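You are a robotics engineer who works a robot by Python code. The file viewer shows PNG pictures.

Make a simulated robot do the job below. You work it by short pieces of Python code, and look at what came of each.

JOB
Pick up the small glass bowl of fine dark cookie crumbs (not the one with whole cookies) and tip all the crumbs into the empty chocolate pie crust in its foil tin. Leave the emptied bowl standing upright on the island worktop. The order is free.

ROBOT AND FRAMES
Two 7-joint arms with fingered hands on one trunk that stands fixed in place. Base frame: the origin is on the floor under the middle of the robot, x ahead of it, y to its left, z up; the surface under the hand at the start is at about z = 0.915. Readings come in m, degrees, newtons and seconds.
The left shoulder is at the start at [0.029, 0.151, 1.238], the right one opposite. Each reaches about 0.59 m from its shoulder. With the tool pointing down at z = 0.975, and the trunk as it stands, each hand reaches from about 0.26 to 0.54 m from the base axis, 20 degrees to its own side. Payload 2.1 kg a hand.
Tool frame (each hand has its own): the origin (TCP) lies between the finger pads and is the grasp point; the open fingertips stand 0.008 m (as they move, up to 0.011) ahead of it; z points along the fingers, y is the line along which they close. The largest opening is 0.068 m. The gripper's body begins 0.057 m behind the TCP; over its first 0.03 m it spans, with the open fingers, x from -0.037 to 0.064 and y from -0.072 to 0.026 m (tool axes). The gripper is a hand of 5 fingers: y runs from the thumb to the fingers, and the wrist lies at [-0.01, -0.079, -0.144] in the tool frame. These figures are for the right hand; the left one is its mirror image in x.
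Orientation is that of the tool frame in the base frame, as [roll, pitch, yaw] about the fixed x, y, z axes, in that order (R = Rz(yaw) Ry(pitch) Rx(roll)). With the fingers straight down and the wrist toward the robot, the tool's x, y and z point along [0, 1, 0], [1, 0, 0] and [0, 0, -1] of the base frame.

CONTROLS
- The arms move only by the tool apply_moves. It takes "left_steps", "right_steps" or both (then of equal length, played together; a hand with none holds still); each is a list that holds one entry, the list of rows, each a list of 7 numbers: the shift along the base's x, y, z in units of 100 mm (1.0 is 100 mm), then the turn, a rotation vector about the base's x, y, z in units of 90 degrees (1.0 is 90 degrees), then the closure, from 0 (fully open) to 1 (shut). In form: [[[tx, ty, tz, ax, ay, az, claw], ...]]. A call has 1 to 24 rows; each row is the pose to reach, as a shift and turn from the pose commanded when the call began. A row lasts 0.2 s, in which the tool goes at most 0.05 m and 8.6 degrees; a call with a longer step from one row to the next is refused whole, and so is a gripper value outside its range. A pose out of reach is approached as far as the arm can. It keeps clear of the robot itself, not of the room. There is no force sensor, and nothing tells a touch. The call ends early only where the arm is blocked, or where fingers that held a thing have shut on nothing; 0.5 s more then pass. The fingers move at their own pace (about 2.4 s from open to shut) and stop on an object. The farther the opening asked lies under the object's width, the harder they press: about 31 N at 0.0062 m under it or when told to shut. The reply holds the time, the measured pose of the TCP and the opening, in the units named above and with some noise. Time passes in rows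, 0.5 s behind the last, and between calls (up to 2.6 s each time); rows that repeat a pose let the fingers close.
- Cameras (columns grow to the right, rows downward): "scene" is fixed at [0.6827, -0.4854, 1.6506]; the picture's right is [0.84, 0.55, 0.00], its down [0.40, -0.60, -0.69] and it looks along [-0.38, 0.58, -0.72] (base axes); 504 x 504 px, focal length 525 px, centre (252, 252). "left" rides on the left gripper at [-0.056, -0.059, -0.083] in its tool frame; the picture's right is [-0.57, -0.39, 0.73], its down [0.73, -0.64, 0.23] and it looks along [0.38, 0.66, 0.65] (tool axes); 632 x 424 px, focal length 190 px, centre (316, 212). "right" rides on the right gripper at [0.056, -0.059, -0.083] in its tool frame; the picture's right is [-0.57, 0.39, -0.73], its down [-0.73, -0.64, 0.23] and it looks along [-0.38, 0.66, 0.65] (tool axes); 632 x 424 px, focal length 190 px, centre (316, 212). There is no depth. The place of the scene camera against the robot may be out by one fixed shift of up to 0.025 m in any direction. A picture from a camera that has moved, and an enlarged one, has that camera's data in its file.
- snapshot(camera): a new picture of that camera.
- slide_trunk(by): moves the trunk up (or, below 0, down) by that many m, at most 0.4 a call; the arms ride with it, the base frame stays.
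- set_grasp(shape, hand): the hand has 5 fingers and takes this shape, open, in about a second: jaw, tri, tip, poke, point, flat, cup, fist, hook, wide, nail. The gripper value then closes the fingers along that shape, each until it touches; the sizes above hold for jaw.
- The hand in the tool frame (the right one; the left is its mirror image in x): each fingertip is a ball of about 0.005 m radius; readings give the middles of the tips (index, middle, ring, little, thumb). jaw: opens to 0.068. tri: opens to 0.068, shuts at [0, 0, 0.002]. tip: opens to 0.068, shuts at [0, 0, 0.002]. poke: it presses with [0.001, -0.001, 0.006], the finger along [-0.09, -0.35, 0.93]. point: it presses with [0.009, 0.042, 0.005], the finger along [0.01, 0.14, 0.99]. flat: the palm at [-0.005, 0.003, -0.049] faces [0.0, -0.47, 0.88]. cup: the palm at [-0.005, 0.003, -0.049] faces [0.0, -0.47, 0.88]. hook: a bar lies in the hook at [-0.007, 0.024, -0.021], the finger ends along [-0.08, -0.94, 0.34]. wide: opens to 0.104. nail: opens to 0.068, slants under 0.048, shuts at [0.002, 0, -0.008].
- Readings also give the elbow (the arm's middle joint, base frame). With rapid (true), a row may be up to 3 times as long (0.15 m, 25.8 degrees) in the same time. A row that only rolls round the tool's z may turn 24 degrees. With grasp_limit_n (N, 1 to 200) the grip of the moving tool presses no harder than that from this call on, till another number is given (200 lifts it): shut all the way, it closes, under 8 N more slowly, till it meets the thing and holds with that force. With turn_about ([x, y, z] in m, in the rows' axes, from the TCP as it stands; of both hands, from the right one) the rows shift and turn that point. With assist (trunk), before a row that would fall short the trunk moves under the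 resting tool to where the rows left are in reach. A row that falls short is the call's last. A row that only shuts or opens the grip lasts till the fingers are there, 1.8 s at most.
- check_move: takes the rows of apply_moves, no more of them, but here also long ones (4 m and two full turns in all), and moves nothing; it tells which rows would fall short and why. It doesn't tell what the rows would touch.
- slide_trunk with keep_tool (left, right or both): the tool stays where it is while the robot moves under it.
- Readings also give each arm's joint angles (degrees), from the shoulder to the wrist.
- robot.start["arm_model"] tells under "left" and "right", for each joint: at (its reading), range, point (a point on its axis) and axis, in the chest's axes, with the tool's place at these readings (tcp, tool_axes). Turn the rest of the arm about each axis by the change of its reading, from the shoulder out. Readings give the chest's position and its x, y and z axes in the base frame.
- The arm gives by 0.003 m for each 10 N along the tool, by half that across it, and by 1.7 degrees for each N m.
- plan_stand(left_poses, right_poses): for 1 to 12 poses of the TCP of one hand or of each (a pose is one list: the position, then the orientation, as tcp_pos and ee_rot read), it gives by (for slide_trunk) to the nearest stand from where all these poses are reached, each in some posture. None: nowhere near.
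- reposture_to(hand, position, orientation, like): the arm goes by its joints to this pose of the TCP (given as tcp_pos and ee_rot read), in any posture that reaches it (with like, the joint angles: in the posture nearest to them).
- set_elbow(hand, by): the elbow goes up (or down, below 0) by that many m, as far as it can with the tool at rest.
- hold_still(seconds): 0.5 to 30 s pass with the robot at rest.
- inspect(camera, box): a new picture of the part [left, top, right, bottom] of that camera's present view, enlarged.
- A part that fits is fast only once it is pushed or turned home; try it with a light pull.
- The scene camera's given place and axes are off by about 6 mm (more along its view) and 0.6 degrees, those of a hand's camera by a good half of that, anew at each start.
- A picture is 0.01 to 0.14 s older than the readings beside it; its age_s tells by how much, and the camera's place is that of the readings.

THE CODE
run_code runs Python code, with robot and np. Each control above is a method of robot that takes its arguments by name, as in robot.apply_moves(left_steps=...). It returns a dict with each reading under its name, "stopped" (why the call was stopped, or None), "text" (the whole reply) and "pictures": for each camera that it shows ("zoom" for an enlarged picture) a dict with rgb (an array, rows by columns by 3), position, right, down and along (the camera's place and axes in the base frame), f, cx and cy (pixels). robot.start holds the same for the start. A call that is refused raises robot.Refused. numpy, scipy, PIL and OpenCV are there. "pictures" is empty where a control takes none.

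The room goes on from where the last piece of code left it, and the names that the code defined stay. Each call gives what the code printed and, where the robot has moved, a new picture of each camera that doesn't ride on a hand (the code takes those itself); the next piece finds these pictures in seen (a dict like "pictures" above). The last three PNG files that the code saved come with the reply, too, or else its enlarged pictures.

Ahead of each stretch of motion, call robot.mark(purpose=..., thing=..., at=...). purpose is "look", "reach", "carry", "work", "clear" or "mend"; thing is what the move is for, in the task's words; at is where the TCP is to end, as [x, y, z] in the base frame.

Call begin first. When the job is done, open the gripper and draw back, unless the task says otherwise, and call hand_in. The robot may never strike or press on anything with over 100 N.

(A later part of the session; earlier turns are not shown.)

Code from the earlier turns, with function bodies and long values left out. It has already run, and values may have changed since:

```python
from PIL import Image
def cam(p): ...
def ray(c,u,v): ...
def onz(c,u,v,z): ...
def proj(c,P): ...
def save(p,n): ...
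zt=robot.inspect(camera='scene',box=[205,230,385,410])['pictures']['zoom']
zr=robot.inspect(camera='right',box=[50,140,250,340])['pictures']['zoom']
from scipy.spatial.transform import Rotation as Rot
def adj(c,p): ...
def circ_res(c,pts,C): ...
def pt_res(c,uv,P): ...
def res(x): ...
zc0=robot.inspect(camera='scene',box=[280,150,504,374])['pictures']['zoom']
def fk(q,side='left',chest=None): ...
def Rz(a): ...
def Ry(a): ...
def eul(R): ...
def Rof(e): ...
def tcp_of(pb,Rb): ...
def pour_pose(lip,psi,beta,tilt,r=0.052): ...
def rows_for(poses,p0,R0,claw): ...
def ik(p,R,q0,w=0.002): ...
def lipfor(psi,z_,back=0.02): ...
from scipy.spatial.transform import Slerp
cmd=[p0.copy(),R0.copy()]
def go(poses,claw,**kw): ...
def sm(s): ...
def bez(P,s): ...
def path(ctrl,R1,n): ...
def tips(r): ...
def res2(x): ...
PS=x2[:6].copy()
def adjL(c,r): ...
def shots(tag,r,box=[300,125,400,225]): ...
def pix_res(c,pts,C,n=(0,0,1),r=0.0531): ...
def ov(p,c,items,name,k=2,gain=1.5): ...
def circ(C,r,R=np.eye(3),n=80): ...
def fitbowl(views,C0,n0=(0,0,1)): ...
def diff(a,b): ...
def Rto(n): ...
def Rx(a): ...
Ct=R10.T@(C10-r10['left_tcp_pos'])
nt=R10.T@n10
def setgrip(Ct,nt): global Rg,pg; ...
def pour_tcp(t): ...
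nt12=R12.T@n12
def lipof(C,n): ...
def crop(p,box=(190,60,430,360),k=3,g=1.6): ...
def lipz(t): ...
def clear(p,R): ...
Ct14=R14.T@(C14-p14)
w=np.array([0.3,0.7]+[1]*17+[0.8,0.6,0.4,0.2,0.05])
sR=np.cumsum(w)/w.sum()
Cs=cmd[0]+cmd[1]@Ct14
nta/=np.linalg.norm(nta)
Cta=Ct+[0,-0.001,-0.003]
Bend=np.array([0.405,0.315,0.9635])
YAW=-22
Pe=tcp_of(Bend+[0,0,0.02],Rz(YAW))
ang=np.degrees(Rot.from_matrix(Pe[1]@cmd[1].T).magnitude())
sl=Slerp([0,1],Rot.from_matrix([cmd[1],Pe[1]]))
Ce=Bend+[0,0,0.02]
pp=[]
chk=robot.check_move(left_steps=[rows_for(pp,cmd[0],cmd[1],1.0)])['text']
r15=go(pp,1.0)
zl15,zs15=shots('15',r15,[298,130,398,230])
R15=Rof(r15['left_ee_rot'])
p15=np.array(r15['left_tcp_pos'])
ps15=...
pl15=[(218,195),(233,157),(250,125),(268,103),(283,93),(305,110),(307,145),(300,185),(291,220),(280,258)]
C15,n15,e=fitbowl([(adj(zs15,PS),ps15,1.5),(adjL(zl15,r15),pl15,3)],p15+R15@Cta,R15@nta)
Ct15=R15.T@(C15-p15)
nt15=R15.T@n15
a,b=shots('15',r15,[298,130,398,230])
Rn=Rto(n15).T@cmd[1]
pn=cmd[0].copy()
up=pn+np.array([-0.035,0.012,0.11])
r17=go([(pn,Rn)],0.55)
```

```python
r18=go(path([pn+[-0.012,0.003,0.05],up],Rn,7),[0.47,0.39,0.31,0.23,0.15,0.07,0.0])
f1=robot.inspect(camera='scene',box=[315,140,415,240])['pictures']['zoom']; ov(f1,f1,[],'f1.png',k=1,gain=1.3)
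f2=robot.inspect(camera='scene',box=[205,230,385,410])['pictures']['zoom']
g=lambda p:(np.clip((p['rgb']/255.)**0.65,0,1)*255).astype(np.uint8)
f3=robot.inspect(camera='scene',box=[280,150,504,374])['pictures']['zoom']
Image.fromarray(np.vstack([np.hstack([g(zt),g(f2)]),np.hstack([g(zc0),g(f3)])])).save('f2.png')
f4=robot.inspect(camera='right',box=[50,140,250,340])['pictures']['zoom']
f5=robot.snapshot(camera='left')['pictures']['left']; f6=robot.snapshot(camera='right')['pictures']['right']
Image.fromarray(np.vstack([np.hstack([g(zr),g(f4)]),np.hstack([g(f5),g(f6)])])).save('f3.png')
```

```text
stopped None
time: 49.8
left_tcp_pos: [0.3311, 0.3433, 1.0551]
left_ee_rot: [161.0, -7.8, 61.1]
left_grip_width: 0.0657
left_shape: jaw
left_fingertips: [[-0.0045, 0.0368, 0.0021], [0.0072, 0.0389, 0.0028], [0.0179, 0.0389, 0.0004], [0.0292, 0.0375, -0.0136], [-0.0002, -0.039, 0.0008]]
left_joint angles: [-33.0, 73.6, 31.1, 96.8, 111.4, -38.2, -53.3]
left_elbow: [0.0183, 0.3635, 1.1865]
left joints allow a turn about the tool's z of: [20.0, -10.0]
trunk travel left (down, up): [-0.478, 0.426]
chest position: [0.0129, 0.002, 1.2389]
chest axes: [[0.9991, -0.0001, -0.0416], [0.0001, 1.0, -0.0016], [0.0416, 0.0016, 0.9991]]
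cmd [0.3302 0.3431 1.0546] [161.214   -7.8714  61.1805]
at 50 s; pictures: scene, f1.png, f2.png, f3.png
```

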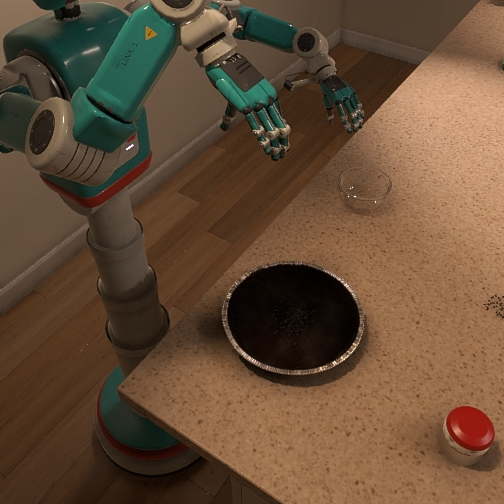

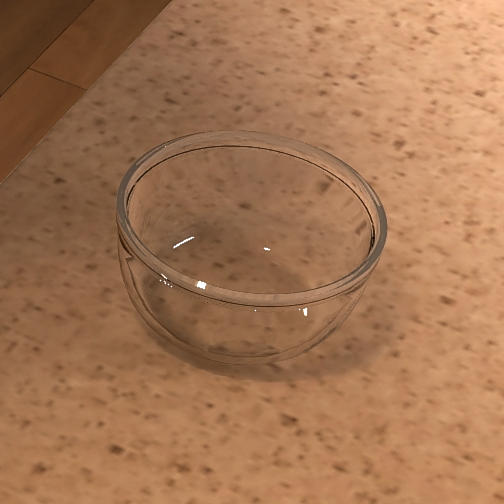

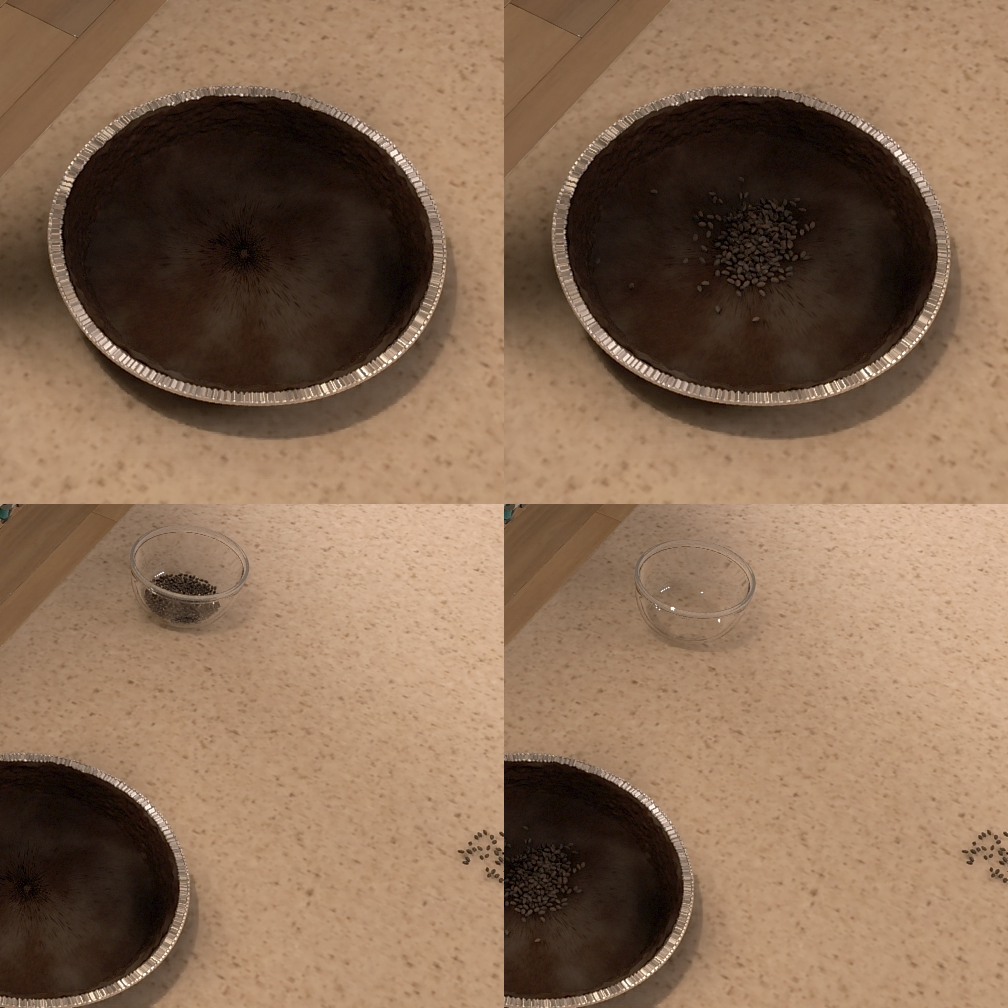

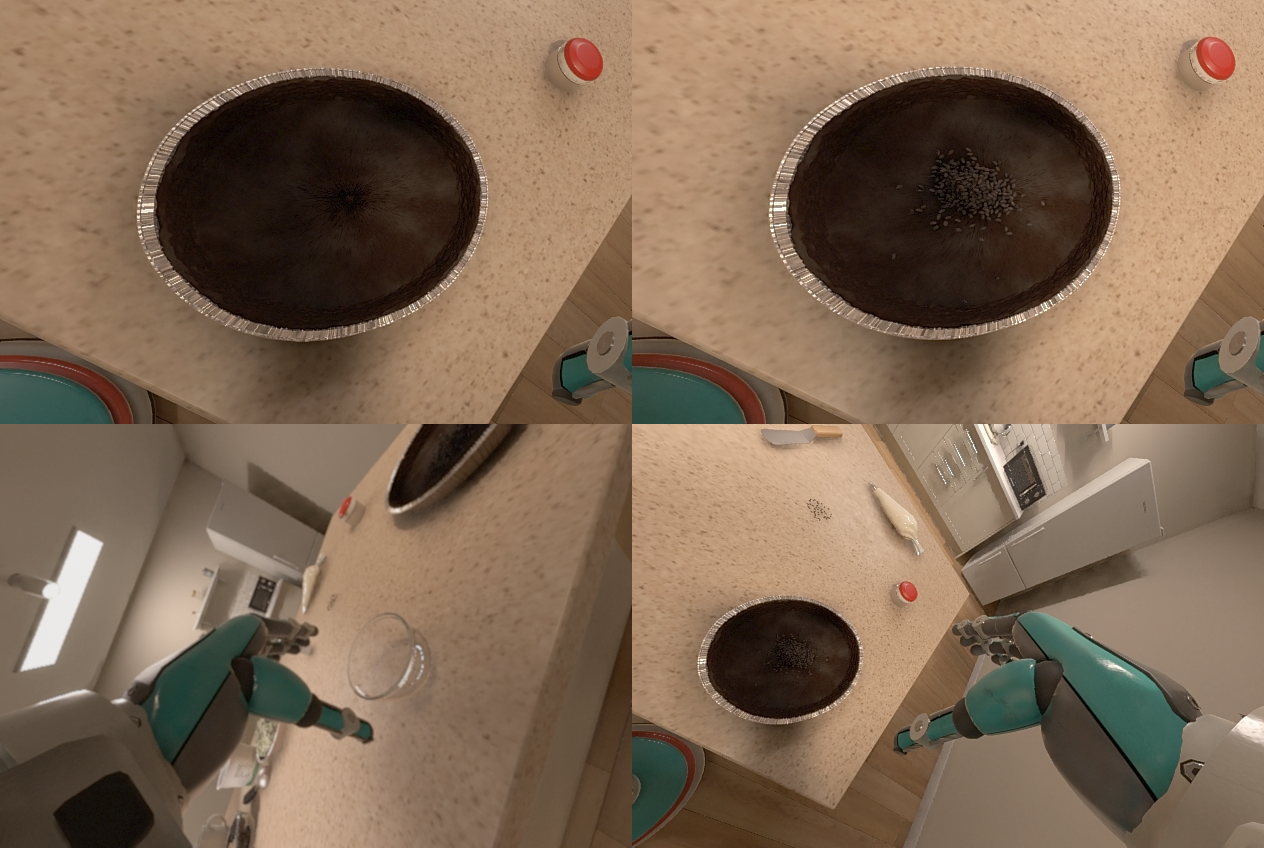

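Request:
hand_in()

```text
Handed in.
```

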